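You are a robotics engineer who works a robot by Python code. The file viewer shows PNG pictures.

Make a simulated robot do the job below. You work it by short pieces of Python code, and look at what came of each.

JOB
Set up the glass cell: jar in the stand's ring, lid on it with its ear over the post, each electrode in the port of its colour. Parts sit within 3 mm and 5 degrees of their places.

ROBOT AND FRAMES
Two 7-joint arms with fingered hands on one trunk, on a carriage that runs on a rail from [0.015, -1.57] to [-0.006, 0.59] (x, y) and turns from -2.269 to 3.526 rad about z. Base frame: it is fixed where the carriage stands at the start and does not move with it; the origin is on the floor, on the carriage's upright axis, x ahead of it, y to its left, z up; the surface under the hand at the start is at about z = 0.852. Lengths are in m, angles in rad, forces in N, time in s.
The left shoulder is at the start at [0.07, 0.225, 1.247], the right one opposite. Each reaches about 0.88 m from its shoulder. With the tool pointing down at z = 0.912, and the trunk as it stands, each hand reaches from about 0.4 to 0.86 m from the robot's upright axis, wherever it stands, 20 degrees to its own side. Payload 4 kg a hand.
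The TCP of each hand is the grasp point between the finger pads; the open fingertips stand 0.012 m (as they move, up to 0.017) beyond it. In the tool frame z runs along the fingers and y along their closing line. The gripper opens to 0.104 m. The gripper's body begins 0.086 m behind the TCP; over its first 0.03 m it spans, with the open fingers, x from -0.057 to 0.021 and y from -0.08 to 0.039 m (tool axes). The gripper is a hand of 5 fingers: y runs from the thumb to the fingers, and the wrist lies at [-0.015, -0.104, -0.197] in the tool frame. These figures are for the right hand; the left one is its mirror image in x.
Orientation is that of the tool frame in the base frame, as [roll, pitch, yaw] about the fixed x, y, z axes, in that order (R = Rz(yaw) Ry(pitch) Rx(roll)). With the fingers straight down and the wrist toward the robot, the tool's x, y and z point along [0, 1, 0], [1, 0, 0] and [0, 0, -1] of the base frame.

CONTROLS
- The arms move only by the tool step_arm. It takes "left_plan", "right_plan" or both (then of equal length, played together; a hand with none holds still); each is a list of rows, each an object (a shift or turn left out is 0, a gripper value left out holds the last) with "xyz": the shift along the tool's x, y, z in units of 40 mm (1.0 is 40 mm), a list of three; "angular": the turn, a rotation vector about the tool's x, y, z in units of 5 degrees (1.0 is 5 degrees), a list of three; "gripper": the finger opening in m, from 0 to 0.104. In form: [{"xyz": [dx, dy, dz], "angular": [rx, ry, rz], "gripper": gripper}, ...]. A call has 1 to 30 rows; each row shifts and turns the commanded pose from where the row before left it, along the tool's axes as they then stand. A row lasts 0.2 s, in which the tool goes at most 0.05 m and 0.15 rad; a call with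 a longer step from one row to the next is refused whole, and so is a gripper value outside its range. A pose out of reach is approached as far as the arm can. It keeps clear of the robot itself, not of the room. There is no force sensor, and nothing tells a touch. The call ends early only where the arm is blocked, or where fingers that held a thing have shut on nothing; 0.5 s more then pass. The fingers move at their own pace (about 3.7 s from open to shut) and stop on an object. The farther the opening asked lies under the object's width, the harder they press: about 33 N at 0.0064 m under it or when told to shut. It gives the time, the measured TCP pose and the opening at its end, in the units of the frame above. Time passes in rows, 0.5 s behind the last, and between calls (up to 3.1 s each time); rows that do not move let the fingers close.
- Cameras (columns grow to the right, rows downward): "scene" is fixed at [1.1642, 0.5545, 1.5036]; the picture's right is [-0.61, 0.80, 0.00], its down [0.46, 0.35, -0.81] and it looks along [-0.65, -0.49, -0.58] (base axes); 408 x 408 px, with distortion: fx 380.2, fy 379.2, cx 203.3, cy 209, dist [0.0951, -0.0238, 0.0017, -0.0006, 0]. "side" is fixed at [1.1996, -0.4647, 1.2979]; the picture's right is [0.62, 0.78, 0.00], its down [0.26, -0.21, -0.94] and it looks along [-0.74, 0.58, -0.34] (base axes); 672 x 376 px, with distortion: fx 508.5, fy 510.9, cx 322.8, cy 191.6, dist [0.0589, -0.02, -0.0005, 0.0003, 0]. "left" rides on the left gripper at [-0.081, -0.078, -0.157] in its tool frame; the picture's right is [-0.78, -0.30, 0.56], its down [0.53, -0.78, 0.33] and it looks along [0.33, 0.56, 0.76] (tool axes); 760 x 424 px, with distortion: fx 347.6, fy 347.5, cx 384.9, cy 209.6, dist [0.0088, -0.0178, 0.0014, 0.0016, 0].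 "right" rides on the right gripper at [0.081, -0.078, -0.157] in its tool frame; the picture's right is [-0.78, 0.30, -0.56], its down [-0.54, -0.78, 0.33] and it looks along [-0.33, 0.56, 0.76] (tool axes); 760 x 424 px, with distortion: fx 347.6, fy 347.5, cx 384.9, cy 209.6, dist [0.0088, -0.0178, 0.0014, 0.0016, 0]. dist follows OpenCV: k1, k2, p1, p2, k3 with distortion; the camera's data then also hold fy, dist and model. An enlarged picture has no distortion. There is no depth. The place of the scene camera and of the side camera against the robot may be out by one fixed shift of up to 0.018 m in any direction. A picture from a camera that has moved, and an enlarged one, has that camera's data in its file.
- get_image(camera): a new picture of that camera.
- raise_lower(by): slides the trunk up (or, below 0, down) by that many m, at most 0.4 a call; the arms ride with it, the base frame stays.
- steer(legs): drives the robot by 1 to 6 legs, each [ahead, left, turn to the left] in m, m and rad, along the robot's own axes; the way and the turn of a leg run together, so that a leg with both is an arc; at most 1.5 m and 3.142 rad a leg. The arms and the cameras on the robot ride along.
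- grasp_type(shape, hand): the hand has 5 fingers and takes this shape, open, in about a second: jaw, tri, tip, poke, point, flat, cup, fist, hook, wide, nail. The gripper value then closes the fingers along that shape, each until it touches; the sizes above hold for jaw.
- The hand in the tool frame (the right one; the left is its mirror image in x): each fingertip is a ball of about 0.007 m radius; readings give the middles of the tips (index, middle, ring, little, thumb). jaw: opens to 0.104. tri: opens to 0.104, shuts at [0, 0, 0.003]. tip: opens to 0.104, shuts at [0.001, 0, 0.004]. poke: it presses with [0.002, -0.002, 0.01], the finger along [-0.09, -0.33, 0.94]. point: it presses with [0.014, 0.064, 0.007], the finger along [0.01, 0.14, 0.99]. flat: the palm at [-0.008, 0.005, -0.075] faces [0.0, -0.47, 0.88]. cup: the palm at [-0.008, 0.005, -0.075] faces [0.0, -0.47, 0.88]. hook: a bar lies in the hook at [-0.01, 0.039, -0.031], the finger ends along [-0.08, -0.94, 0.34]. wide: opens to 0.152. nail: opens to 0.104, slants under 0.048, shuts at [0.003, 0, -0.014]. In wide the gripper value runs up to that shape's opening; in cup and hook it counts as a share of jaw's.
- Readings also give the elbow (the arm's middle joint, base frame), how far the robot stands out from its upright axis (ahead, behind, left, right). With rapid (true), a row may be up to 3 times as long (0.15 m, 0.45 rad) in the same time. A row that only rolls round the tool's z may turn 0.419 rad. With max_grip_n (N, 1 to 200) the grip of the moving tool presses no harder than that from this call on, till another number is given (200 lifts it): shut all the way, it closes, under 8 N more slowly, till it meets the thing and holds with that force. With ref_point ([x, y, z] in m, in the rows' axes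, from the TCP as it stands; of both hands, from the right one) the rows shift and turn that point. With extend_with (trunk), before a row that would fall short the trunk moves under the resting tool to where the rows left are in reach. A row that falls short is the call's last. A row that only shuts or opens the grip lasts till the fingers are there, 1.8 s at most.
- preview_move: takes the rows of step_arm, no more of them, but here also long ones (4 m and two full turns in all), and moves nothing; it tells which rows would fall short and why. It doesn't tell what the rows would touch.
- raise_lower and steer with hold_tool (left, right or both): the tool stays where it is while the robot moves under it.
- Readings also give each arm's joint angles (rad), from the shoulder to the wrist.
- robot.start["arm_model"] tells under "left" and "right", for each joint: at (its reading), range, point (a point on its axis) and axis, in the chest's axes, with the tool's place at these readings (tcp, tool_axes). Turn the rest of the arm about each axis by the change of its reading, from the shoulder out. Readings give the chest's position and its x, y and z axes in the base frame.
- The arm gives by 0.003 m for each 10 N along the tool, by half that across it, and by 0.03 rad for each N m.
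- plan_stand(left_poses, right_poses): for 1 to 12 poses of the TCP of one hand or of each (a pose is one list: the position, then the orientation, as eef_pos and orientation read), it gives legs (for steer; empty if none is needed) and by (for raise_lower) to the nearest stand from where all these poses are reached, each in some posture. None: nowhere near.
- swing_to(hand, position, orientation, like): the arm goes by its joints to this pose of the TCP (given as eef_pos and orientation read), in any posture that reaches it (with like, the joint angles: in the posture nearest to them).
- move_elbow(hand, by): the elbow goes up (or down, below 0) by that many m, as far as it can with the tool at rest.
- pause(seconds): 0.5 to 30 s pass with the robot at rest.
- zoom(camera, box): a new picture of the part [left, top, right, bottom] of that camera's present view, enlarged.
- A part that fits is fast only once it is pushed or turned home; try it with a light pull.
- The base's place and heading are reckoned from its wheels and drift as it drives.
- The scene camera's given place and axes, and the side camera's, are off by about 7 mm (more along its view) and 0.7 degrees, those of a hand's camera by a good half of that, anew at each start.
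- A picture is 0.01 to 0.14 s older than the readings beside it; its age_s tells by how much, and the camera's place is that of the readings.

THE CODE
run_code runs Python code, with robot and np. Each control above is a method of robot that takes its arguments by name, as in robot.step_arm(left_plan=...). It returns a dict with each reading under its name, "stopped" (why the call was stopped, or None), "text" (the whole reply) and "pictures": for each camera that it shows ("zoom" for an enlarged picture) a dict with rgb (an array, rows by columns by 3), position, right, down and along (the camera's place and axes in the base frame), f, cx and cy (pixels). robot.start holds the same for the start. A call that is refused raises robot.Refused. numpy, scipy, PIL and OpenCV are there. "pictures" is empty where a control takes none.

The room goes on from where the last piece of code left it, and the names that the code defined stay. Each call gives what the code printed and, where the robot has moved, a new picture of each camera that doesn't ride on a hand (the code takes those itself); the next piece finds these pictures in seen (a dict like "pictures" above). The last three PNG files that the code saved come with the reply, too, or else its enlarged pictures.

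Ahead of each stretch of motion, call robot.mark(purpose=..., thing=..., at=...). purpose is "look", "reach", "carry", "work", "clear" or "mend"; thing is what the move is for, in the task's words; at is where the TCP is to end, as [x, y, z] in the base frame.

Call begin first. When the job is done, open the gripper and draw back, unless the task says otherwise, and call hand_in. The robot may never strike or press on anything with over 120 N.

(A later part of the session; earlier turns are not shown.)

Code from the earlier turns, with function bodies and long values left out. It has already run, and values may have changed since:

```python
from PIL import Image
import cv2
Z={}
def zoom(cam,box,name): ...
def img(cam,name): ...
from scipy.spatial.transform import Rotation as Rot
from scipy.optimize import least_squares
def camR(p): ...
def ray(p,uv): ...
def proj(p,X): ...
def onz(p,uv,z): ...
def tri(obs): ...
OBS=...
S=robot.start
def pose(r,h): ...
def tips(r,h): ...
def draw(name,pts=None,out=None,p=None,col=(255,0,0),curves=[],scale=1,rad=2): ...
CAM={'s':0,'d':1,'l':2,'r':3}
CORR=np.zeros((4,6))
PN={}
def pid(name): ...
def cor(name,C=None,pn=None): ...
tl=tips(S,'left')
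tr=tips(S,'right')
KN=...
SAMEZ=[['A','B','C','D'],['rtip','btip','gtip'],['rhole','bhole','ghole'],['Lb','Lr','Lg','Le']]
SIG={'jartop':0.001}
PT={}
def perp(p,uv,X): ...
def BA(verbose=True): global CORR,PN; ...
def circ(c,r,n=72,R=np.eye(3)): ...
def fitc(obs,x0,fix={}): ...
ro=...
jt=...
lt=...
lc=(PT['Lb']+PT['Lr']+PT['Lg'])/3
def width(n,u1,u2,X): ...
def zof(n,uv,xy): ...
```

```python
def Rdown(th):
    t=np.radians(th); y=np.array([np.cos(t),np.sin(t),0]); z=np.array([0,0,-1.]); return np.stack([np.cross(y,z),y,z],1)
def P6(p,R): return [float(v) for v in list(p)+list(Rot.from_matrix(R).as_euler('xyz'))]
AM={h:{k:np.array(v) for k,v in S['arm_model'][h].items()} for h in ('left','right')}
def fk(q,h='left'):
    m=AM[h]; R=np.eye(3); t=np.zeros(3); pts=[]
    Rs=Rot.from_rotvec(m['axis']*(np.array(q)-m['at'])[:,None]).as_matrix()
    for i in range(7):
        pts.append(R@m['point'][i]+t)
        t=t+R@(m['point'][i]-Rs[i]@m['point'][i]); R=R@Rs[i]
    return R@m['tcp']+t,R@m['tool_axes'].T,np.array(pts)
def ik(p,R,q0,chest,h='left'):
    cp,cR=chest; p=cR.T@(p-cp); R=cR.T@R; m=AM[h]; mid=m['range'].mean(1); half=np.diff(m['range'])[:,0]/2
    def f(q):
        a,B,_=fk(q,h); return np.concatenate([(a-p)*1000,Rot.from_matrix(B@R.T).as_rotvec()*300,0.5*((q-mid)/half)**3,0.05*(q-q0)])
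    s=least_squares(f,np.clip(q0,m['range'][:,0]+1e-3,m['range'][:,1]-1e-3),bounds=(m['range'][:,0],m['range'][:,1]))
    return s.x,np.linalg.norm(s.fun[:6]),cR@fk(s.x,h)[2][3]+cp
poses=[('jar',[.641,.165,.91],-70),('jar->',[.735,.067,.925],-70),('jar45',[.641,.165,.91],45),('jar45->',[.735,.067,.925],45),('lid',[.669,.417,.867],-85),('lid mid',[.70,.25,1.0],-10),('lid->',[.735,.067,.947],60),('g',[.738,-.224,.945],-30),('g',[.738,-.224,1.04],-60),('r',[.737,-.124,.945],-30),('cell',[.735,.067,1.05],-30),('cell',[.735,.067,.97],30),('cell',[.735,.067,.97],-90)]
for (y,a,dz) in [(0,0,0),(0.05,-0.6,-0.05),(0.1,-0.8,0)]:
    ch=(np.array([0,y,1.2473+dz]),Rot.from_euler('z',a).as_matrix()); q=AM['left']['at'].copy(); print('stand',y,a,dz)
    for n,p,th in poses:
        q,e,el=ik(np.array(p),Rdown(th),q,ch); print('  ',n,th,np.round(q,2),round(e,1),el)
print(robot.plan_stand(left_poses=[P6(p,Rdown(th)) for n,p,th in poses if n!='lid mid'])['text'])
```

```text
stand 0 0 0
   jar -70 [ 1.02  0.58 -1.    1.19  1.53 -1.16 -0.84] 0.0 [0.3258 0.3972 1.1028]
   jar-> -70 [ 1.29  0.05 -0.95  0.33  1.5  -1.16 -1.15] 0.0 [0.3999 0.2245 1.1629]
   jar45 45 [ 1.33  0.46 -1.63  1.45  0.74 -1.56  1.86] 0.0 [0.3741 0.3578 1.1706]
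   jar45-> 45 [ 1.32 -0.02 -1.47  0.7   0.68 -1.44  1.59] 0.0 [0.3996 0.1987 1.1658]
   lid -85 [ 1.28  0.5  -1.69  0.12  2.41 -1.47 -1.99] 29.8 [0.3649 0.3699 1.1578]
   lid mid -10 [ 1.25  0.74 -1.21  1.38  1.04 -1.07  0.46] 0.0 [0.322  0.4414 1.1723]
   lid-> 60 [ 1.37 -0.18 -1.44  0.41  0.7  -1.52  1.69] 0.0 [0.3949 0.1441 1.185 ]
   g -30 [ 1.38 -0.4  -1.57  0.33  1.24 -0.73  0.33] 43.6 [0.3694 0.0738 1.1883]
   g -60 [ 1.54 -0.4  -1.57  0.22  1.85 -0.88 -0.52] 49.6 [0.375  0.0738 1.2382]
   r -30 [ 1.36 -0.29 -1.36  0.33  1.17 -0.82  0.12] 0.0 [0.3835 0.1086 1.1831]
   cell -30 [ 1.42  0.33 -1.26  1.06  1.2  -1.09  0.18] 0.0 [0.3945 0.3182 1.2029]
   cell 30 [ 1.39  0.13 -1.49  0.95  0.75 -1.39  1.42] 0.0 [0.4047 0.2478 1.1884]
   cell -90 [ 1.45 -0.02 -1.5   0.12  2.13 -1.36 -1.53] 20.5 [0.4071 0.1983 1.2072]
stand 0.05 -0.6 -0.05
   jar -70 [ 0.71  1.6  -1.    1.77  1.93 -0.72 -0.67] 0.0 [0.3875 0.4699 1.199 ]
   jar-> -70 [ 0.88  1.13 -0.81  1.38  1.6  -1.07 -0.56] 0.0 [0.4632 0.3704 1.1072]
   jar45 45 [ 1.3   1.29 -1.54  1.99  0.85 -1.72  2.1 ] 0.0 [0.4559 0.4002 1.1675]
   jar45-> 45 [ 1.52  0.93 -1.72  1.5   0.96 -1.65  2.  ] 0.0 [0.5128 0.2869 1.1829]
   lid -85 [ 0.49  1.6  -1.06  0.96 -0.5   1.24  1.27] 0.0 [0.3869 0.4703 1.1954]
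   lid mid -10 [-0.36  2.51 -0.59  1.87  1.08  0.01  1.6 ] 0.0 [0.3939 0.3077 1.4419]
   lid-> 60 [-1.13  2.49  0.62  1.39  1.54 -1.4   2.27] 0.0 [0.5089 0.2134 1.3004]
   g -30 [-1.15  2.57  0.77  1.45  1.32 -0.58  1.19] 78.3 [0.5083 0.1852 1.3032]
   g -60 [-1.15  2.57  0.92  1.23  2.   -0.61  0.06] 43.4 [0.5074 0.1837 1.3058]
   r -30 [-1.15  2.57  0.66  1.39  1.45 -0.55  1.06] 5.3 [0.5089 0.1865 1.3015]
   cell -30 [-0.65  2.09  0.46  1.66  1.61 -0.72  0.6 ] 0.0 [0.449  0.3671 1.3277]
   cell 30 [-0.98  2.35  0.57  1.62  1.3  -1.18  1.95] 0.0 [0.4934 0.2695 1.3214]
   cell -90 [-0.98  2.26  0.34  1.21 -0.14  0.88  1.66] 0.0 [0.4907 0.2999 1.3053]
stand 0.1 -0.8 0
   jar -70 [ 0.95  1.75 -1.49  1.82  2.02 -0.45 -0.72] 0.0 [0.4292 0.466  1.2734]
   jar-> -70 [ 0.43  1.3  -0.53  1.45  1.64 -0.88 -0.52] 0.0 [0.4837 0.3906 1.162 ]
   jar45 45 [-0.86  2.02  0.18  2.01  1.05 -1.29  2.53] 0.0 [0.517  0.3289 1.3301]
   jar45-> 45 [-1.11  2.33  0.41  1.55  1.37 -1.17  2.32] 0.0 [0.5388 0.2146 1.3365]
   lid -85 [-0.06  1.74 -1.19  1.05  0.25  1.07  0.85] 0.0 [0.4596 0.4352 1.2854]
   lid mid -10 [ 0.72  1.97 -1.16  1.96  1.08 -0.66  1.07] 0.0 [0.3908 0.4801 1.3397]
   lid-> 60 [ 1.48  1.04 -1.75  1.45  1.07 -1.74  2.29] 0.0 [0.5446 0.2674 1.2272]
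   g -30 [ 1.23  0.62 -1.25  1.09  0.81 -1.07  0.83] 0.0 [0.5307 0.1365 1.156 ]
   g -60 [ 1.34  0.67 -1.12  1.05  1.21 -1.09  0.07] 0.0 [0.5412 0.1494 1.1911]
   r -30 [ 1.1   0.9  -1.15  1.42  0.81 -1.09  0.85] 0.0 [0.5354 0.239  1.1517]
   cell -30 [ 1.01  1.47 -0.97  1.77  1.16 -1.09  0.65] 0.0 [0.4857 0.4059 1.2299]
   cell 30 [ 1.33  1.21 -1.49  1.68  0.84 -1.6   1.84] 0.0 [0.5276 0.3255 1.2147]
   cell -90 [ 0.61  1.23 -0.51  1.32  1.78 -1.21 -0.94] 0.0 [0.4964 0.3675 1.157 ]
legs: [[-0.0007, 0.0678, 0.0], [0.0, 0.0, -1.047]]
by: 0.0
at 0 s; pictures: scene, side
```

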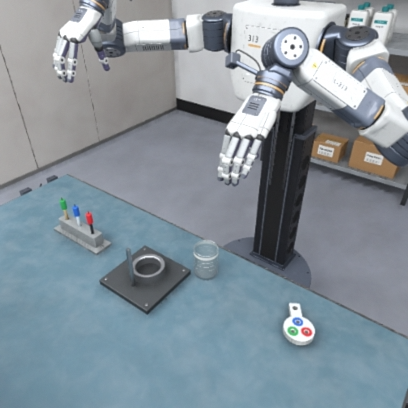

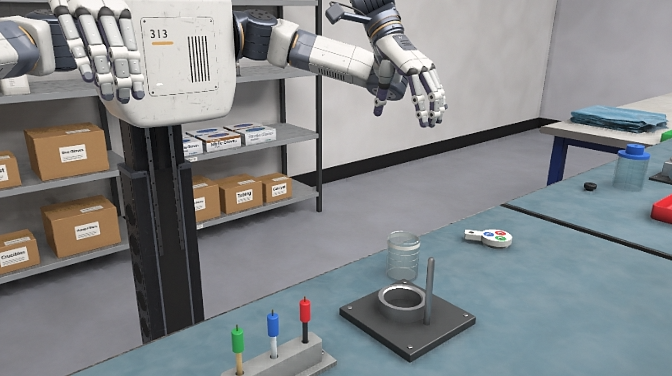

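```python
from scipy.interpolate import PchipInterpolator
CMD={'p':np.array([0.5816,0.2058,1.1307]),'R':Rdown(0)}
LAST=S; LOG=[]
def rows_for(wps,vmax=0.035,wmax=0.12,grip=None,nmin=2,ease=True,gspan=(0,1)):
    # wps: list of (p,R); smooth path through them from the commanded pose
    Ps=[CMD['p']]+[np.array(w[0],float) for w in wps]; Rs=[CMD['R']]
    for w in wps: Rs.append(Rs[-1] if w[1] is None else (Rdown(w[1]) if np.isscalar(w[1]) else w[1]))
    rv=np.array([Rot.from_matrix(R@Rs[0].T).as_rotvec() for R in Rs])
    seg=[max(np.linalg.norm(Ps[i+1]-Ps[i])/vmax,np.linalg.norm(rv[i+1]-rv[i])/wmax,1e-3) for i in range(len(wps))]
    s=np.concatenate([[0],np.cumsum(seg)]); F=PchipInterpolator(s,np.hstack([np.array(Ps),rv]))
    ss=np.linspace(0,s[-1],600); Y=F(ss); dl=np.maximum(np.linalg.norm(np.diff(Y[:,:3],axis=0),axis=1)/vmax,np.linalg.norm(np.diff(Y[:,3:],axis=0),axis=1)/wmax)+1e-9
    L=np.concatenate([[0],np.cumsum(dl)]); n=nmin
    while True:
        w=np.array([min(1,(i+1)/3,(n-i)/3) if ease else 1 for i in range(n)])
        if w.sum()>=L[-1] : break
        n+=1
    Y=F(np.interp(np.cumsum(w)/w.sum()*L[-1],L,ss)); p,R=CMD['p'],CMD['R']; rows=[]
    for i,y in enumerate(Y):
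        R2=Rot.from_rotvec(y[3:]).as_matrix()@Rs[0]
        row={'xyz':[float(v) for v in R.T@(y[:3]-p)/0.04],'angular':[float(v) for v in np.degrees(Rot.from_matrix(R.T@R2).as_rotvec())/5]}
        if grip is not None and (i+1)/n>=gspan[0]: row['gripper']=float(grip)
        rows.append(row); p,R=y[:3],R2
    return rows,p,R
def show(r):
    global LAST; LAST=r; p,R=pose(r,'left'); LOG.append((CMD['p'].copy(),CMD['R'].copy(),{k:v for k,v in r.items() if k!='pictures'}))
    print('t',r['time'],'stopped',r['stopped'],'\n pos',p,'cmd',CMD['p'],'err mm',np.round((p-CMD['p'])*1000,1),'rot err deg',np.round(np.degrees(Rot.from_matrix(R@CMD['R'].T).as_rotvec()),2),'w',r['left_gripper_width'])
    print(' q',r['left_joint angles'],'elbow',r['left_elbow'],'chest',r['chest position'],'base',r['robot x, y, heading']); print(' tips',r['left_fingertips'])
def go(wps,extra={},pre=True,**k):
    rows,p,R=rows_for(wps,**k); assert len(rows)<=30,len(rows)
    r=robot.step_arm(left_plan=rows,**extra); CMD['p'],CMD['R']=p,R; print(len(rows),'rows'); show(r); return r
def prev(wps,**k):
    rows,p,R=rows_for(wps,**k); print(len(rows),robot.preview_move(left_plan=rows)['text'])
JAR=np.array([0.641,0.1647]); RING=np.array([0.7351,0.067])
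prev([([*JAR,0.985],55)])
robot.mark(purpose='reach',thing='jar',at=[*map(float,JAR),0.912])
r=robot.grasp_type(shape='tri',hand='left'); show(r)
r=go([([*JAR,0.985],55)]); print(r['text']); print(r['pictures'].keys())
img('left','l1');
```

```text
10 every row is in reach
left fingertips at the last pose, as now bent (base frame): [[0.68, 0.208, 0.982], [0.666, 0.219, 0.981], [0.653, 0.23, 0.985], [0.639, 0.236, 1.004], [0.608, 0.116, 0.983]]
t 0.9 stopped None 
 pos [0.5818 0.2061 1.1293] cmd [0.5816 0.2058 1.1307] err mm [ 0.2  0.3 -1.4] rot err deg [ 0.   -0.03  0.01] w 0.1022
 q [1.171, 0.728, -0.782, 1.904, 0.881, -1.737, 0.812] elbow [0.3173, 0.4386, 1.1552] chest [-0.0005, 0.0, 1.2473] base [-0.0024, 0.0045, 0.003]
 tips [[-0.0085, 0.0577, 0.003], [0.009, 0.0585, 0.0037], [0.0249, -0.0064, -0.0496], [0.0365, -0.0105, -0.0561], [-0.0002, -0.0592, 0.0018]]
10 rows
t 3.5 stopped None 
 pos [0.642  0.1642 0.9854] cmd [0.641  0.1647 0.985 ] err mm [ 1.  -0.5  0.4] rot err deg [-0.09 -0.07  0.02] w 0.1022
 q [1.07, 0.328, -0.995, 1.445, 0.349, -1.972, 1.616] elbow [0.3595, 0.3177, 1.1011] chest [0.0003, 0.0003, 1.2476] base [-0.0024, 0.0045, 0.003]
 tips [[-0.0085, 0.0577, 0.003], [0.009, 0.0585, 0.0037], [0.0252, -0.0059, -0.0549], [0.0363, -0.0081, -0.0608], [-0.0004, -0.0607, 0.0017]]
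time: 3.5
left_eef_pos: [0.642, 0.1642, 0.9854]
left_orientation: [-3.141, 0.002, 2.531]
left_gripper_width: 0.1022
left_shape: tri
left_fingertips: [[-0.0085, 0.0577, 0.003], [0.009, 0.0585, 0.0037], [0.0252, -0.0059, -0.0549], [0.0363, -0.0081, -0.0608], [-0.0004, -0.0607, 0.0017]]
left_joint angles: [1.07, 0.328, -0.995, 1.445, 0.349, -1.972, 1.616]
left_elbow: [0.3595, 0.3177, 1.1011]
right_eef_pos: [0.5531, -0.2697, 1.2218]
right_orientation: [3.14, -0.001, 1.571]
right_gripper_width: 0.1039
right_shape: jaw
right_fingertips: [[0.0056, 0.0584, 0.0032], [-0.0113, 0.0587, 0.0036], [-0.0279, 0.0586, -0.0005], [-0.0435, 0.0569, -0.0195], [0.0002, -0.059, 0.0019]]
right_joint angles: [1.424, 0.92, -0.824, 1.883, -1.981, 1.763, -2.393]
right_elbow: [0.2878, -0.483, 1.2292]
left joints allow a turn about the tool's z of: [3.316, -1.396]
trunk travel left (down, up): [-0.742, 0.198]
robot x, y, heading: [-0.0024, 0.0045, 0.003]
stands out: [0.693, 0.228, 0.811, 1.791]
chest position: [0.0003, 0.0003, 1.2476]
chest axes: [[1.0, 0.0, 0.0], [0.0, 1.0, -0.0001], [0.0, 0.0001, 1.0]]
dict_keys([])
l1 (424, 760, 3) {'position': array([0.6623, 0.0534, 1.1433]), 'right': array([ 0.4663, -0.6881, -0.5559]), 'down': array([-0.8835, -0.3301, -0.3324]), 'along': array([ 0.0452,  0.6462, -0.7618]), 'f': 347.6, 'cx': 384.9, 'cy': 209.6, 'fy': 347.5, 'dist': array([ 0.0088, -0.0178,  0.0014,  0.0016,  0.    ]), 'model': 'radial', 'age_s': 0.049}
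at 3 s; pictures: scene, side, l1.png
```

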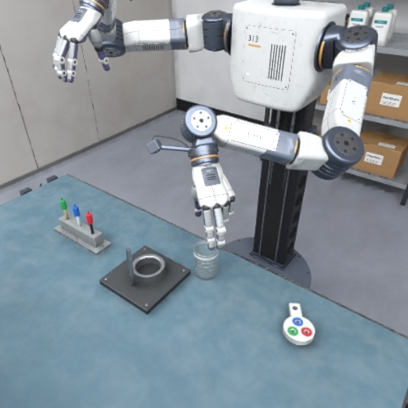

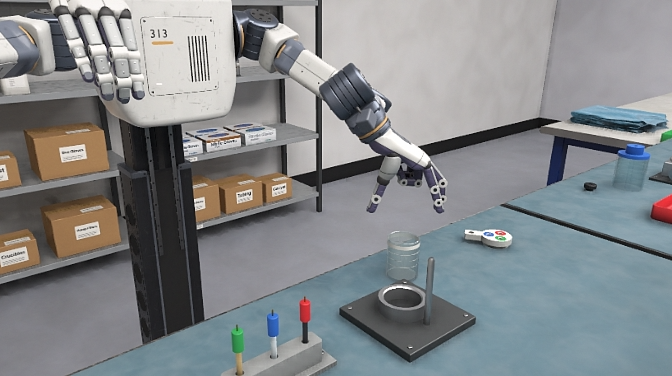

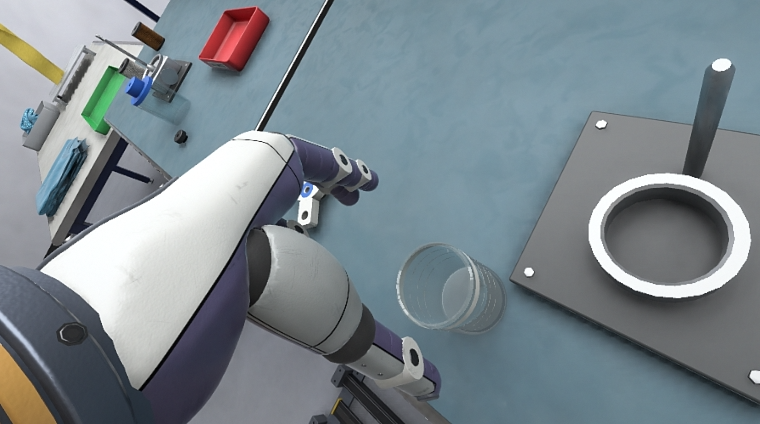

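```python
CN={'s':'scene','d':'side','l':'left','r':'right'}
def qimg(c):
    Z[c+'_cur']=robot.get_image(camera=CN[c])['pictures'][CN[c]]; return cor(c+'_cur')
def zat(name,X,mag=6,save=True,p=None):
    c=name[0]; p=p or qimg(c); H,W=p['rgb'].shape[:2]; u=proj(p,np.array(X,float))[0]; w,h=W/mag,H/mag
    l=int(np.clip(u[0]-w/2,0,W-w)); t=int(np.clip(u[1]-h/2,0,H-h))
    Z[name]=robot.zoom(camera=CN[c],box=[l,t,int(l+w),int(t+h)])['pictures']['zoom']
    if save: Image.fromarray(Z[name]['rgb']).save(name+'.png')
    return cor(name)
def blob(name,X,thr=225):
    p=cor(name); u=proj(p,X)[0]; g=p['rgb'].min(2)
    n,lab,st,ce=cv2.connectedComponentsWithStats((g>thr).astype(np.uint8))
    c=[(np.linalg.norm(ce[i]-u),i) for i in range(1,n) if st[i,4]>60]
    d,i=min(c); return tuple(ce[i]),round(d,1),st[i,4]
p=qimg('l')
for k in ['A','D','post']:
    zat('l1'+k,PT[k],4,False,p); b=blob('l1'+k,PT[k]); print(k,b); OBS[k].append(('l1'+k,b[0]))
zat('l1ring',[*RING,.888],2.5,False,p)
zat('l1ear',PT['Le'],6,True,p); zat('l1jar',[*JAR,.9],3.5,True,p)
zat('d1h',CMD['p'],4,False); draw('d1h',tips(LAST,'left'),p=cor('d1h'),scale=1.5);
```

```text
A ((np.float64(383.0893665158371), np.float64(217.63235294117646)), np.float64(5.7), np.int32(884))
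D ((np.float64(379.7858769931663), np.float64(220.91571753986332)), np.float64(6.0), np.int32(878))
post ((np.float64(584.1440860215054), np.float64(225.26810035842294)), np.float64(14.0), np.int32(2790))
at 3 s; pictures: l1ear.png, l1jar.png, d1h_o.png
```

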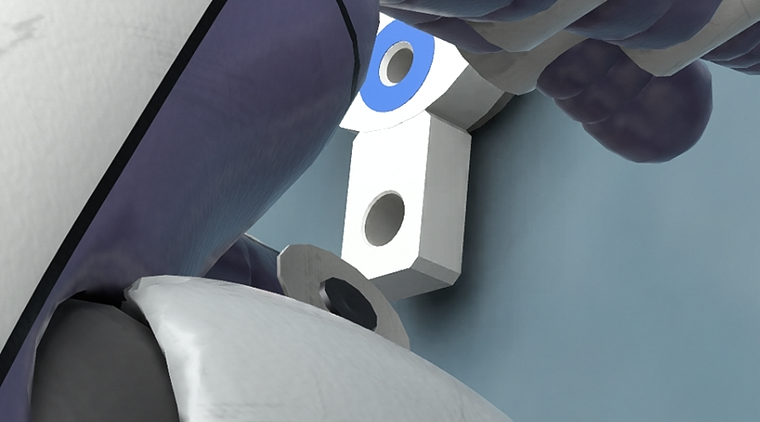

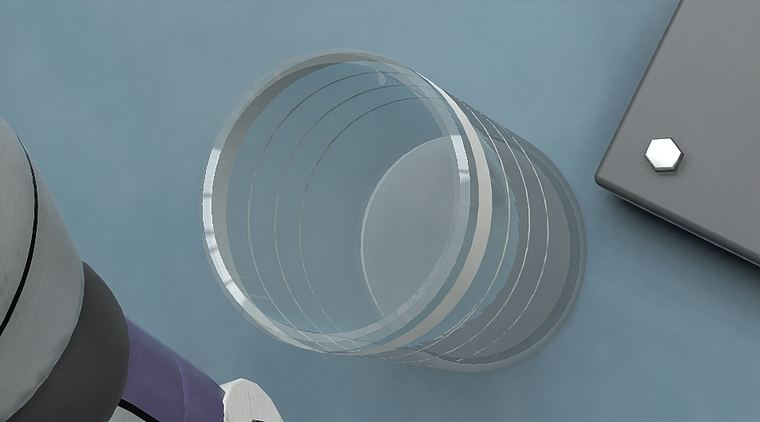

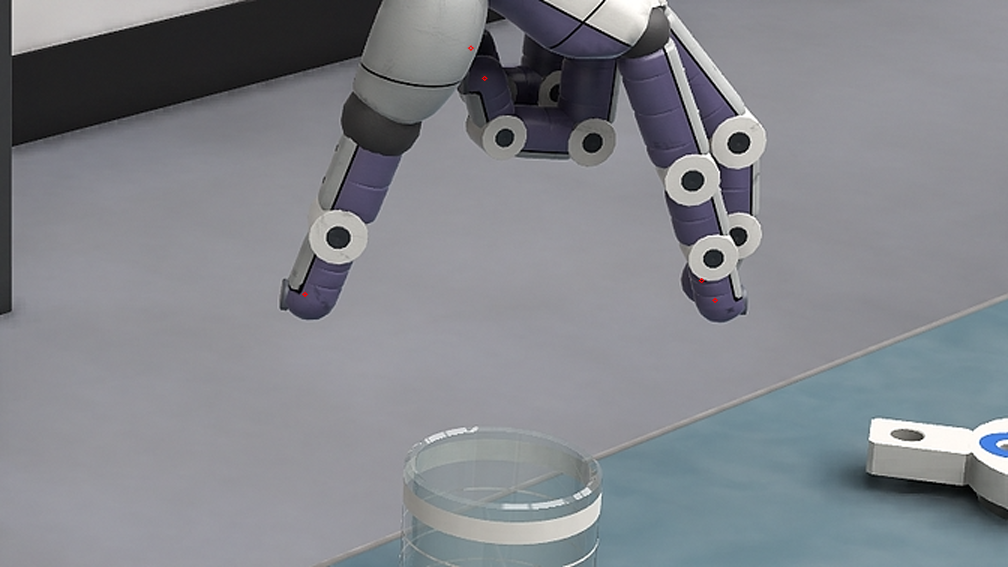

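```python
OBS['Le'].append(('l1ear',(384,218))); OBS['Lb'].append(('l1ear',(396.5,63.5)))
del OBS['jartop']
t1=tips(LAST,'left'); KN+= [('d1h',(309/1.5,295/1.5),t1[4]),('d1h',(718/1.5,299/1.5),t1[0])]
BA()
robot.mark(purpose='reach',thing='jar',at=[*map(float,JAR),0.912])
r=robot.steer(legs=[[0,0.05,0],[0,0,-0.6]],hold_tool='left'); show(r); print(r['text'])
img('left','l2');
```

```text
A [0.6811 0.129  0.8676] sd [1.1 0.9 1.2] res [0.2 0.1 0.2 0.2 0.3 0.2 0. ]
B [0.6825 0.0025 0.8676] sd [1.2 0.9 1.2] res [0.4 0.4 0.2 0.2]
C [0.8088 0.0037 0.8676] sd [1.3 1.  1.2] res [0.4 0.1 0.1 0.2]
D [0.8077 0.1301 0.8675] sd [1.2 1.  1.2] res [0.4 0.  0.1 0.2 0.1]
post [0.7852 0.0668 0.9757] sd [1.2 0.9 1.1] res [0.2 0.1 0.1 0.1 0.1]
rtip [ 0.7367 -0.124   0.9609] sd [1.4 1.  1.1] res [0.1 0.  0.1]
btip [ 0.7371 -0.1741  0.9609] sd [1.4 1.1 1.1] res [0.1 0.1 0.1]
gtip [ 0.7378 -0.2243  0.9608] sd [1.5 1.2 1.1] res [0.3 0.1 0.1]
rbolt [ 0.7363 -0.0962  0.8619] sd [1.4 1.  1.3] res [0.2 0.2 0.2]
rhole [ 0.737  -0.1242  0.8924] sd [1.4 1.  1.2] res [0.2 0.3 0.1]
bhole [ 0.7376 -0.1744  0.8924] sd [1.5 1.1 1.2] res [0.3 0.1 0.1]
ghole [ 0.7381 -0.2245  0.8924] sd [1.6 1.2 1.2] res [0.1 0.1 0.1]
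Lb [0.6564 0.4075 0.8705] sd [1.3 1.5 1.4] res [0.1 0.2 0.1]
Lr [0.6678 0.4313 0.8704] sd [1.4 1.6 1.4] res [0.1 0.1]
Lg [0.6827 0.4095 0.8704] sd [1.3 1.5 1.4] res [0.1 0.1]
Le [0.6278 0.3878 0.8703] sd [1.3 1.4 1.4] res [0.2 0.3 0.1]
corr [[-0.0031 -0.0037 -0.0099 -0.0023  0.0041  0.0021]
 [ 0.0053 -0.0121 -0.0085  0.0003 -0.0031  0.    ]
 [ 0.0016  0.0021 -0.0004 -0.0054  0.0044  0.0026]
 [ 0.0003 -0.0005 -0.0015  0.0047  0.0001  0.0017]] 
sd [[0.0026 0.0024 0.003  0.0027 0.003  0.0023]
 [0.0026 0.002  0.0026 0.0023 0.0029 0.0022]
 [0.0012 0.0013 0.0011 0.0028 0.0024 0.0028]
 [0.0017 0.0016 0.0018 0.0031 0.0028 0.0027]] 
shift [0.0056 0.0017 0.0104] cost 13.123031196256473
t 10.3 stopped None 
 pos [0.6416 0.1681 0.9857] cmd [0.641  0.1647 0.985 ] err mm [0.6 3.4 0.7] rot err deg [ 0.07 -0.05  0.19] w 0.1022
 q [0.99, 1.218, -1.077, 1.944, 0.833, -1.967, 2.122] elbow [0.4562, 0.3899, 1.1827] chest [-0.0002, 0.0505, 1.2476] base [0.0006, 0.052, -0.594]
 tips [[-0.0085, 0.0577, 0.003], [0.009, 0.0585, 0.0037], [0.0252, -0.0059, -0.0549], [0.0363, -0.0081, -0.0608], [-0.0004, -0.0607, 0.0017]]
time: 10.3
left_eef_pos: [0.6416, 0.1681, 0.9857]
left_orientation: [3.14, 0.0, 2.534]
left_gripper_width: 0.1022
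left_shape: tri
left_fingertips: [[-0.0085, 0.0577, 0.003], [0.009, 0.0585, 0.0037], [0.0252, -0.0059, -0.0549], [0.0363, -0.0081, -0.0608], [-0.0004, -0.0607, 0.0017]]
left_joint angles: [0.99, 1.218, -1.077, 1.944, 0.833, -1.967, 2.122]
left_elbow: [0.4562, 0.3899, 1.1827]
right_eef_pos: [0.3059, -0.4855, 1.2213]
right_orientation: [3.141, 0.0, 0.975]
right_gripper_width: 0.1039
right_shape: jaw
right_fingertips: [[0.0056, 0.0584, 0.0032], [-0.0113, 0.0587, 0.0036], [-0.0279, 0.0586, -0.0005], [-0.0435, 0.0569, -0.0195], [0.0002, -0.059, 0.0019]]
right_joint angles: [1.426, 0.918, -0.824, 1.883, -1.981, 1.765, -2.393]
right_elbow: [-0.0381, -0.5152, 1.2277]
trunk travel left (down, up): [-0.742, 0.198]
robot x, y, heading: [0.0006, 0.052, -0.594]
stands out: [1.154, 0.537, 0.695, 1.584]
chest position: [-0.0002, 0.0505, 1.2476]
chest axes: [[0.8266, -0.5627, 0.0], [0.5627, 0.8266, 0.0], [0.0, 0.0, 1.0]]
l2 (424, 760, 3) {'position': array([0.6634, 0.0573, 1.1438]), 'right': array([ 0.4675, -0.6866, -0.5568]), 'down': array([-0.8829, -0.3311, -0.333 ]), 'along': array([ 0.0444,  0.6472, -0.761 ]), 'f': 347.6, 'cx': 384.9, 'cy': 209.6, 'fy': 347.5, 'dist': array([ 0.0088, -0.0178,  0.0014,  0.0016,  0.    ]), 'model': 'radial', 'age_s': 0.048}
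at 10 s; pictures: scene, side, l2.png
```

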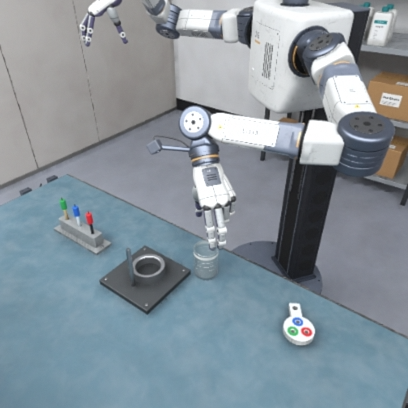

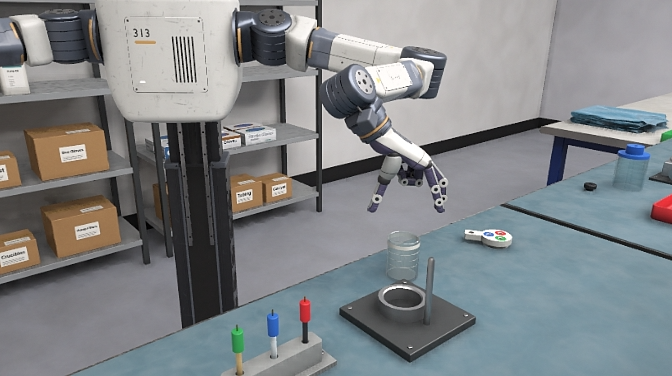

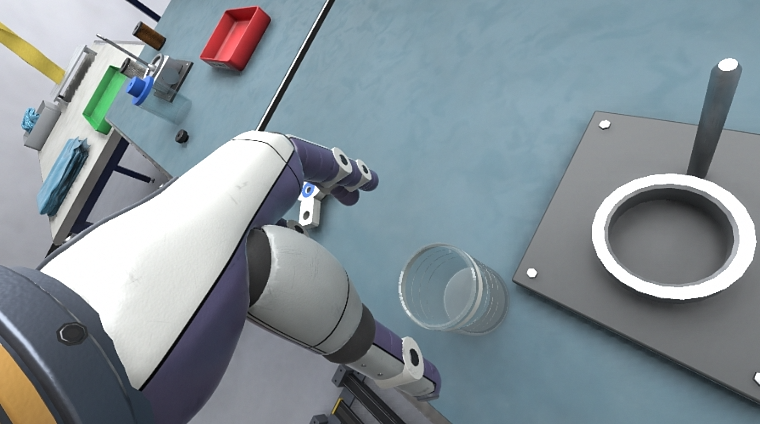

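```python
print(seen['scene']['position'],seen['side']['position'])
TC=np.array([-0.081,-0.078,-0.157])
RC=Rot.from_matrix([Rdown(0).T@camR(Z['l0']),Rdown(55).T@camR(Z['l1']),pose(LAST,'left')[1].T@camR(Z['l2'])]).mean().as_matrix(); print(RC.T)
def locate(obs,sp=0.004,sr=0.003):
    key=pid(obs[0][0])
    def f(x):
        return np.concatenate([perp(cor(n,pn={key:x}),uv,X)/0.0002 for n,uv,X in obs]+[x[:3]/sp,x[3:]/sr])
    s=least_squares(f,np.zeros(6),x_scale=0.001); PN[key]=s.x
    p=cor(obs[0][0],C=np.zeros((4,6))); R=camR(p)@RC.T; t=p['position']-R@TC
    print('located TCP',t,'minus cmd',np.round((t-CMD['p'])*1000,1),'rot-cmd',np.round(np.degrees(Rot.from_matrix(R@CMD['R'].T).as_rotvec()),2),'res',np.round(np.linalg.norm(s.fun[:-6].reshape(-1,3),axis=1)*0.2,2))
    return t,R
def autoloc(tag,keys,more=[],mag=4):
    p=qimg('l'); o=[]
    for k in keys:
        zat(tag+k,PT[k],mag,False,p); b=blob(tag+k,PT[k]); print(k,np.round(b[0],1),b[1:]); o.append((tag+k,b[0],PT[k]))
    return locate(o+more)
T2=autoloc('l2',['A','D','post'])
jt=fitc({'s_jar':[(127,138),(281,135),(204,84),(204,187)],'d_jar':[(241,92),(440,100),(335,52),(345,137)],'l1jar':[(201,205),(345,48),(472,170),(335,355),(240,100),(232,300),(430,292)]},[.64,.164,.925,.03]);print('jar top',jt)
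ro=fitc({'l_ring':[(172,228),(405,31),(568,155),(318,358),(193,298),(530,78),(473,318),(195,150)],'d_ring':[(169,163),(310,97.5),(318,251),(220,227),(420,232)],'s_ring':[(327,195),(232,133),(222,271),(160,257),(300,243)]},[.735,.066,.888,.04]);print('ring outer',ro)
def ringfit(name,z=0.888):
    p=cor(name); g=(p['rgb'].min(2)>225).astype(np.uint8); cs,hi=cv2.findContours(g,cv2.RETR_LIST,cv2.CHAIN_APPROX_NONE); cs=sorted(cs,key=len)[-2:]
    for c in cs: print(name,fitc({name:[tuple(map(float,u)) for u in c[::15,0]]},[.735,.066,z,.035],{2:z}))
ringfit('l_ring');ringfit('l1ring')
c=jt[0][:2]
for n in ['l1jar','d_jar','s_jar']: draw(n,p=cor(n),curves=[circ([*c,.926],.029),circ([*c,.853],.029)],scale=1.5)
```

```text
[1.1642 0.5545 1.5036] [ 1.1996 -0.4647  1.2979]
[[-0.7764 -0.2965  0.5562]
 [ 0.5348 -0.7769  0.3323]
 [ 0.3335  0.5554  0.7617]]
A [374.7 201. ] (np.float64(14.0), np.int32(908))
D [369.5 205.4] (np.float64(12.3), np.int32(884))
post [612.5 200.8] (np.float64(21.4), np.int32(2843))
located TCP [0.6403 0.1659 0.9863] minus cmd [-0.7  1.2  1.3] rot-cmd [-0.   -0.01  0.14] res [0.03 0.02 0.03]
jar top (array([0.6419, 0.1645, 0.927 , 0.0293]), np.float64(0.58))
ring outer (array([0.7345, 0.0664, 0.8882, 0.038 ]), np.float64(0.43))
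l_ring (array([0.7351, 0.0663, 0.888 , 0.0317]), np.float64(0.1))
l_ring (array([0.7351, 0.0663, 0.888 , 0.0378]), np.float64(0.13))
l1ring (array([0.7347, 0.0661, 0.888 , 0.0318]), np.float64(0.1))
l1ring (array([0.7347, 0.0661, 0.888 , 0.038 ]), np.float64(0.12))
at 10 s; pictures: l1jar_o.png, d_jar_o.png, s_jar_o.png
```

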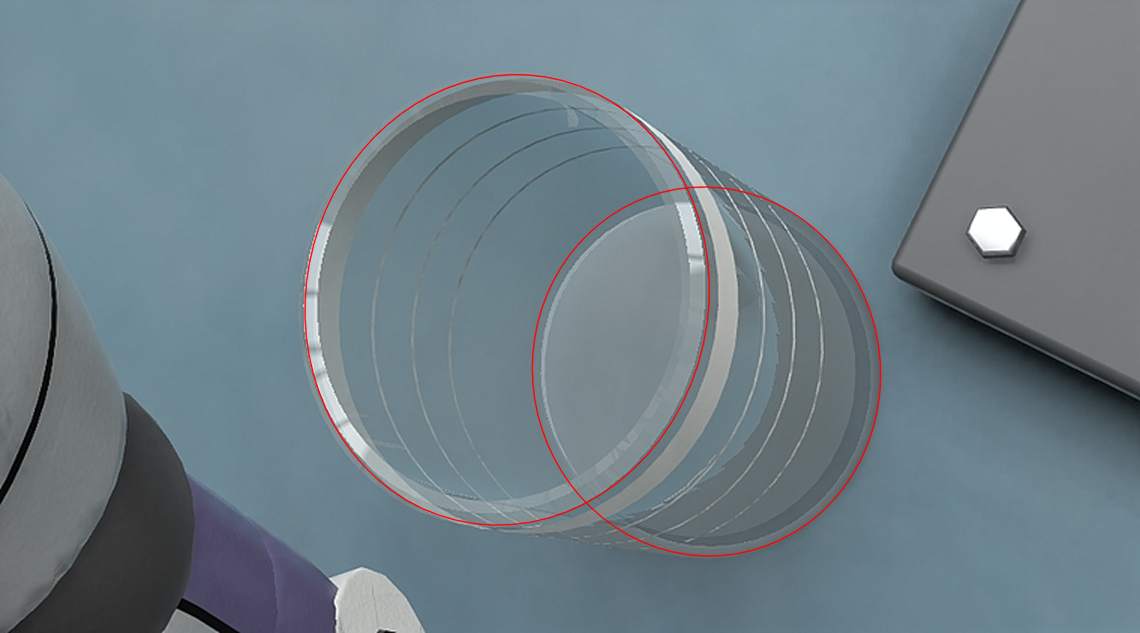

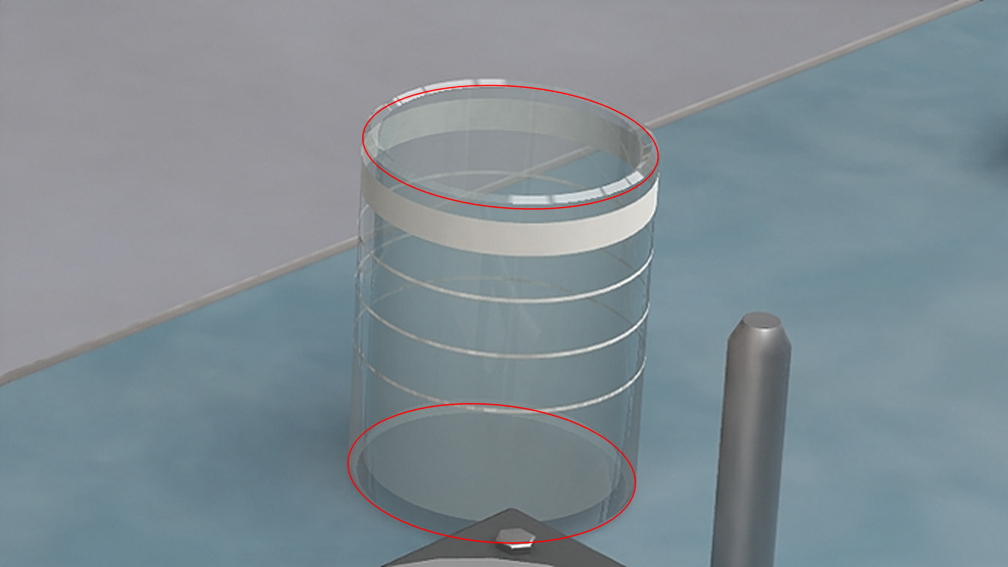

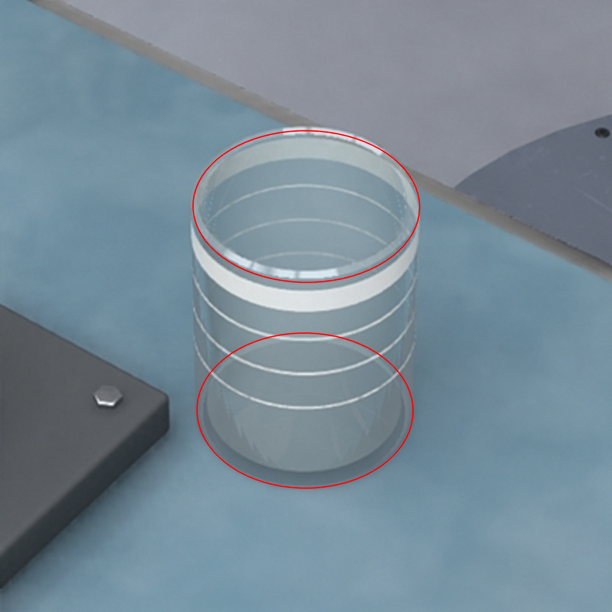

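```python
JAR=np.array([0.6417,0.1646]); RING=np.array([0.7348,0.0662])
CMD['p']=np.array([0.6403,0.1659,0.9858]); CMD['R']=Rdown(55.14)
r=go([([*JAR,0.9165],None)],vmax=0.02,grip=0.074)
def look(tag,X=None,mag=5,lmag=2,cams='dsl'):
    X=CMD['p'] if X is None else X
    for c in cams:
        zat(c+tag,X,lmag if c=='l' else mag)
        if c=='s': Image.fromarray(Z[c+tag]['rgb']).resize((816,816),Image.BICUBIC).save(c+tag+'.png')
look('3')
```

```text
6 rows
t 12.0 stopped None 
 pos [0.6438 0.1651 0.9149] cmd [0.6417 0.1646 0.9165] err mm [ 2.1  0.5 -1.6] rot err deg [ 0.07 -0.05  0.05] w 0.0739
 q [0.871, 1.173, -1.126, 1.869, 0.742, -1.836, 2.18] elbow [0.4542, 0.3834, 1.1577] chest [-0.0002, 0.0505, 1.2476] base [0.0006, 0.052, -0.594]
 tips [[-0.0098, 0.044, 0.004], [0.0087, 0.0445, 0.0041], [0.0241, -0.0076, -0.0557], [0.0363, -0.0084, -0.0624], [0.0004, -0.0452, 0.0035]]
at 12 s; pictures: scene, side, d3.png, s3.png, l3.png
```

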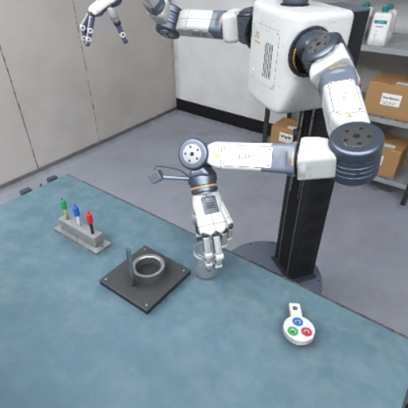

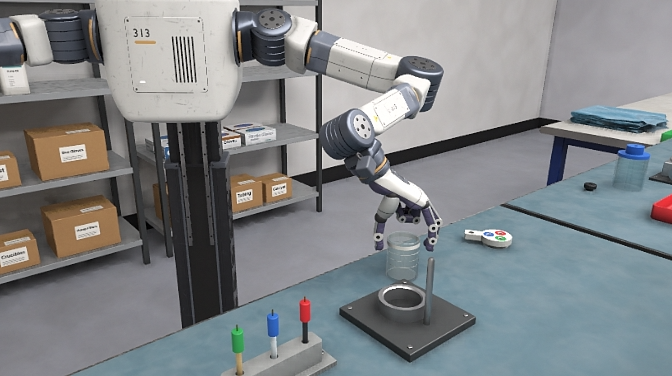

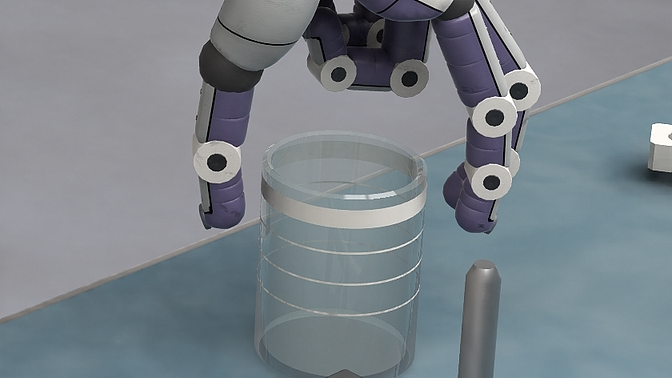

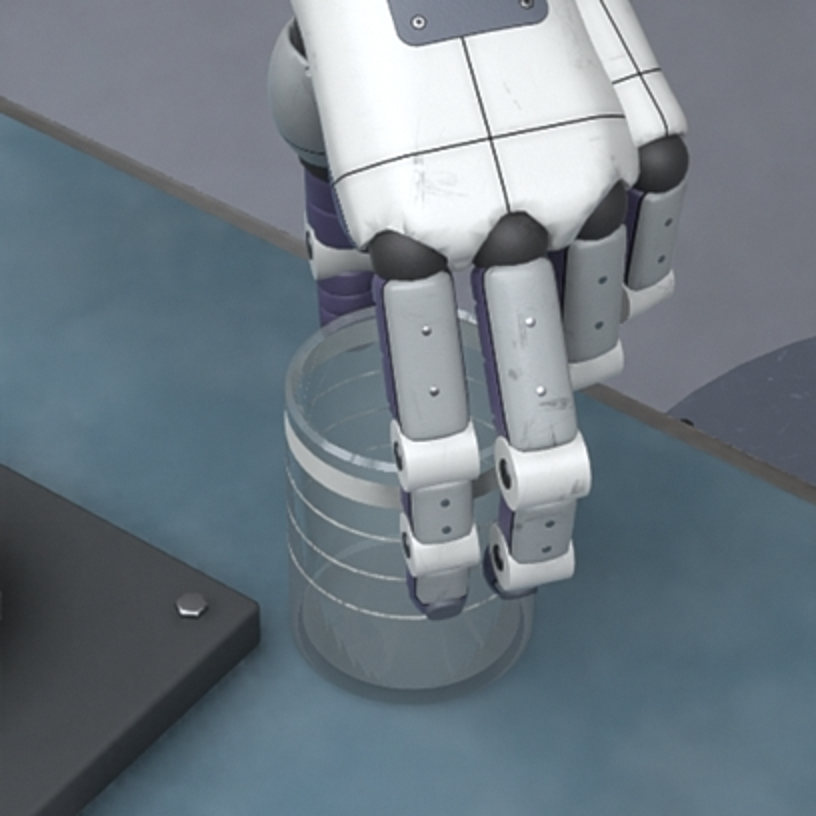

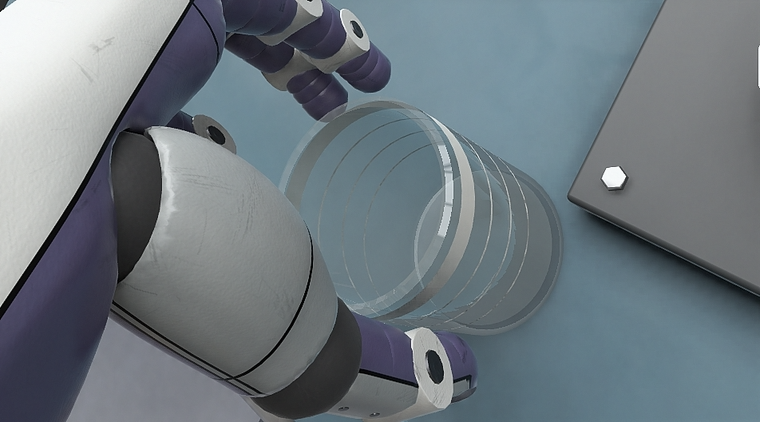

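```python
T3=autoloc('l3',['A','D'])
def grip(w,n=1,f=None,d=None):
    k={} if f is None else {'max_grip_n':f}; rows=[{'gripper':w} for i in range(n)]
    if d is not None:
        rows=[{'gripper':w,'xyz':[float(v) for v in CMD['R'].T@np.array(d)/0.04]}]+rows
    r=robot.step_arm(left_plan=rows,**k)
    if d is not None: CMD['p']=CMD['p']+d
    show(r); return r
d=np.array([*(JAR-T3[0][:2]),0])-0.001*CMD['R'][:,1]; print(d)
grip(0.045,1,12,d)
look('4')
```

```text
A [374.7 204.9] (np.float64(10.1), np.int32(1277))
D [368.4 214.2] (np.float64(9.1), np.int32(850))
located TCP [0.6422 0.1641 0.9156] minus cmd [ 0.5 -0.5 -0.9] rot-cmd [ 0.08 -0.05 -0.02] res [0.01 0.01]
[-0.0011 -0.0003  0.    ]
t 12.9 stopped None 
 pos [0.6418 0.1647 0.9146] cmd [0.6406 0.1643 0.9165] err mm [ 1.2  0.4 -1.9] rot err deg [ 0.07 -0.05  0.05] w 0.0518
 q [0.871, 1.171, -1.126, 1.873, 0.742, -1.838, 2.183] elbow [0.4525, 0.3827, 1.1572] chest [-0.0001, 0.0505, 1.2476] base [0.0006, 0.052, -0.594]
 tips [[-0.0092, 0.0327, 0.0035], [0.0097, 0.0327, 0.0034], [0.0251, -0.0074, -0.0575], [0.0366, -0.0074, -0.0636], [0.0002, -0.0338, 0.003]]
at 13 s; pictures: scene, side, d4.png, s4.png, l4.png
```

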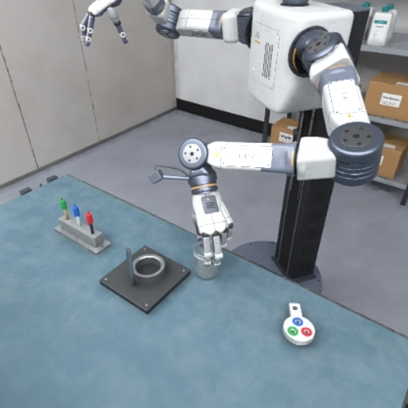

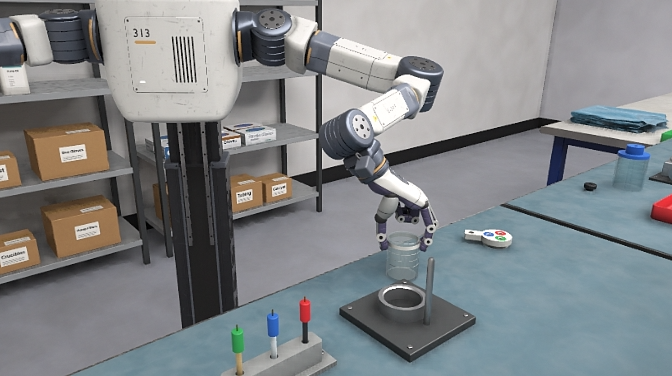

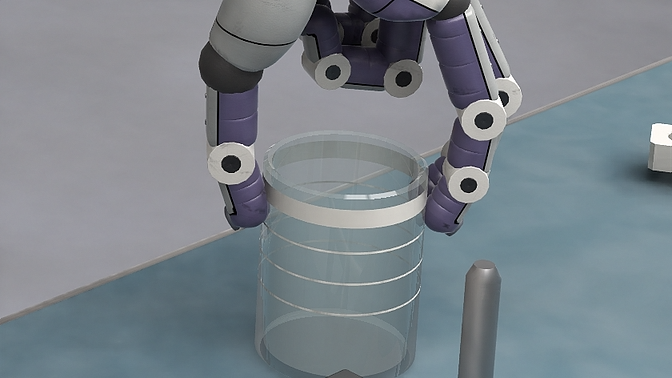

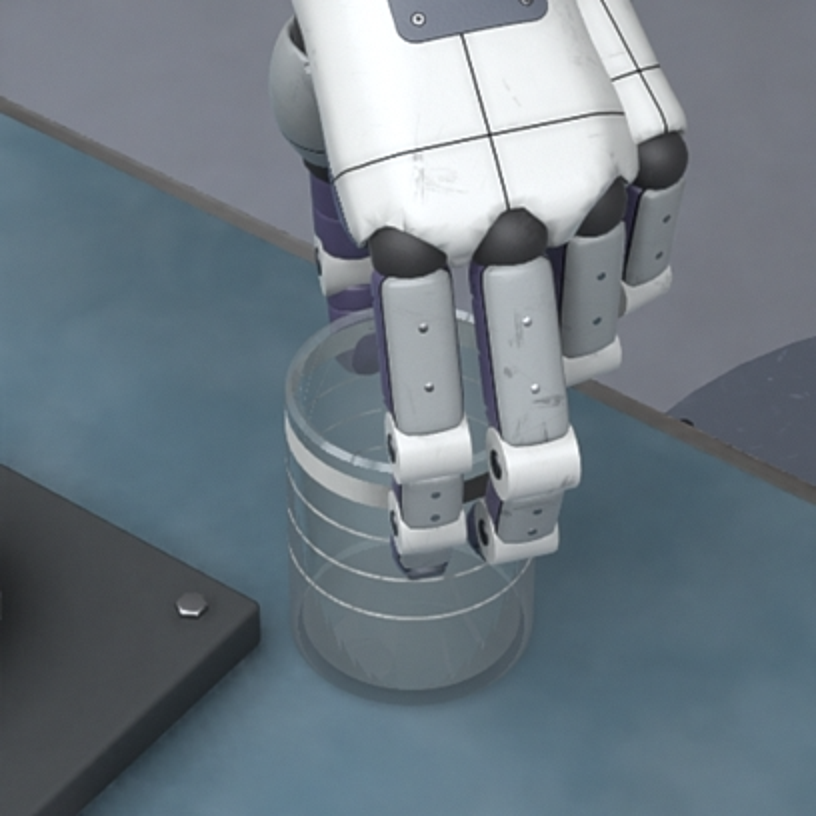

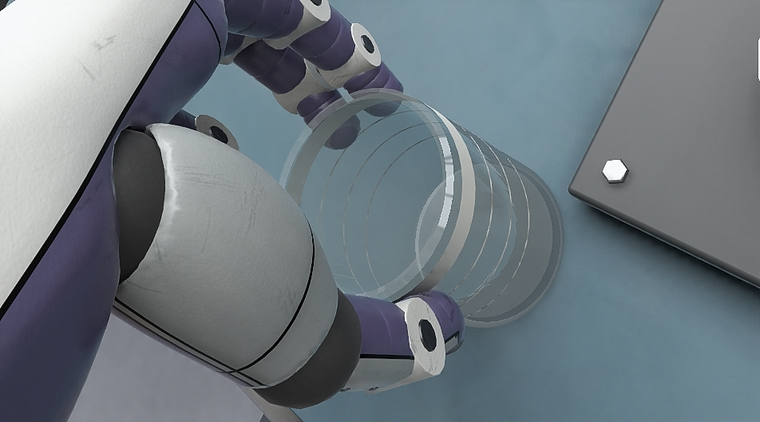

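```python
G=CMD['p'].copy(); E=G+[*(RING-JAR),0]
robot.mark(purpose='carry',thing='jar',at=[float(E[0]),float(E[1]),0.9285])
r=go([(G+[0,0,0.015],None),(G+0.25*(E-G)+[0,0,0.052],None),(G+0.75*(E-G)+[0,0,0.056],None),(E+[0,0,0.042],None)],vmax=0.02)
look('5',[*RING,0.915],mag=4.5,lmag=2)
```

```text
11 rows
t 15.5 stopped None 
 pos [0.7355 0.0672 0.9593] cmd [0.7337 0.0659 0.9585] err mm [1.8 1.3 0.8] rot err deg [0.14 0.04 0.05] w 0.0499
 q [1.117, 0.819, -1.126, 1.4, 0.658, -1.899, 1.95] elbow [0.4988, 0.2658, 1.1476] chest [-0.0001, 0.0499, 1.2466] base [0.0006, 0.052, -0.594]
 tips [[-0.0093, 0.0322, 0.0037], [0.0096, 0.0326, 0.0041], [0.0252, -0.0053, -0.0649], [0.0368, -0.0045, -0.0701], [0.0002, -0.0338, 0.003]]
at 16 s; pictures: scene, side, d5.png, s5.png, l5.png
```

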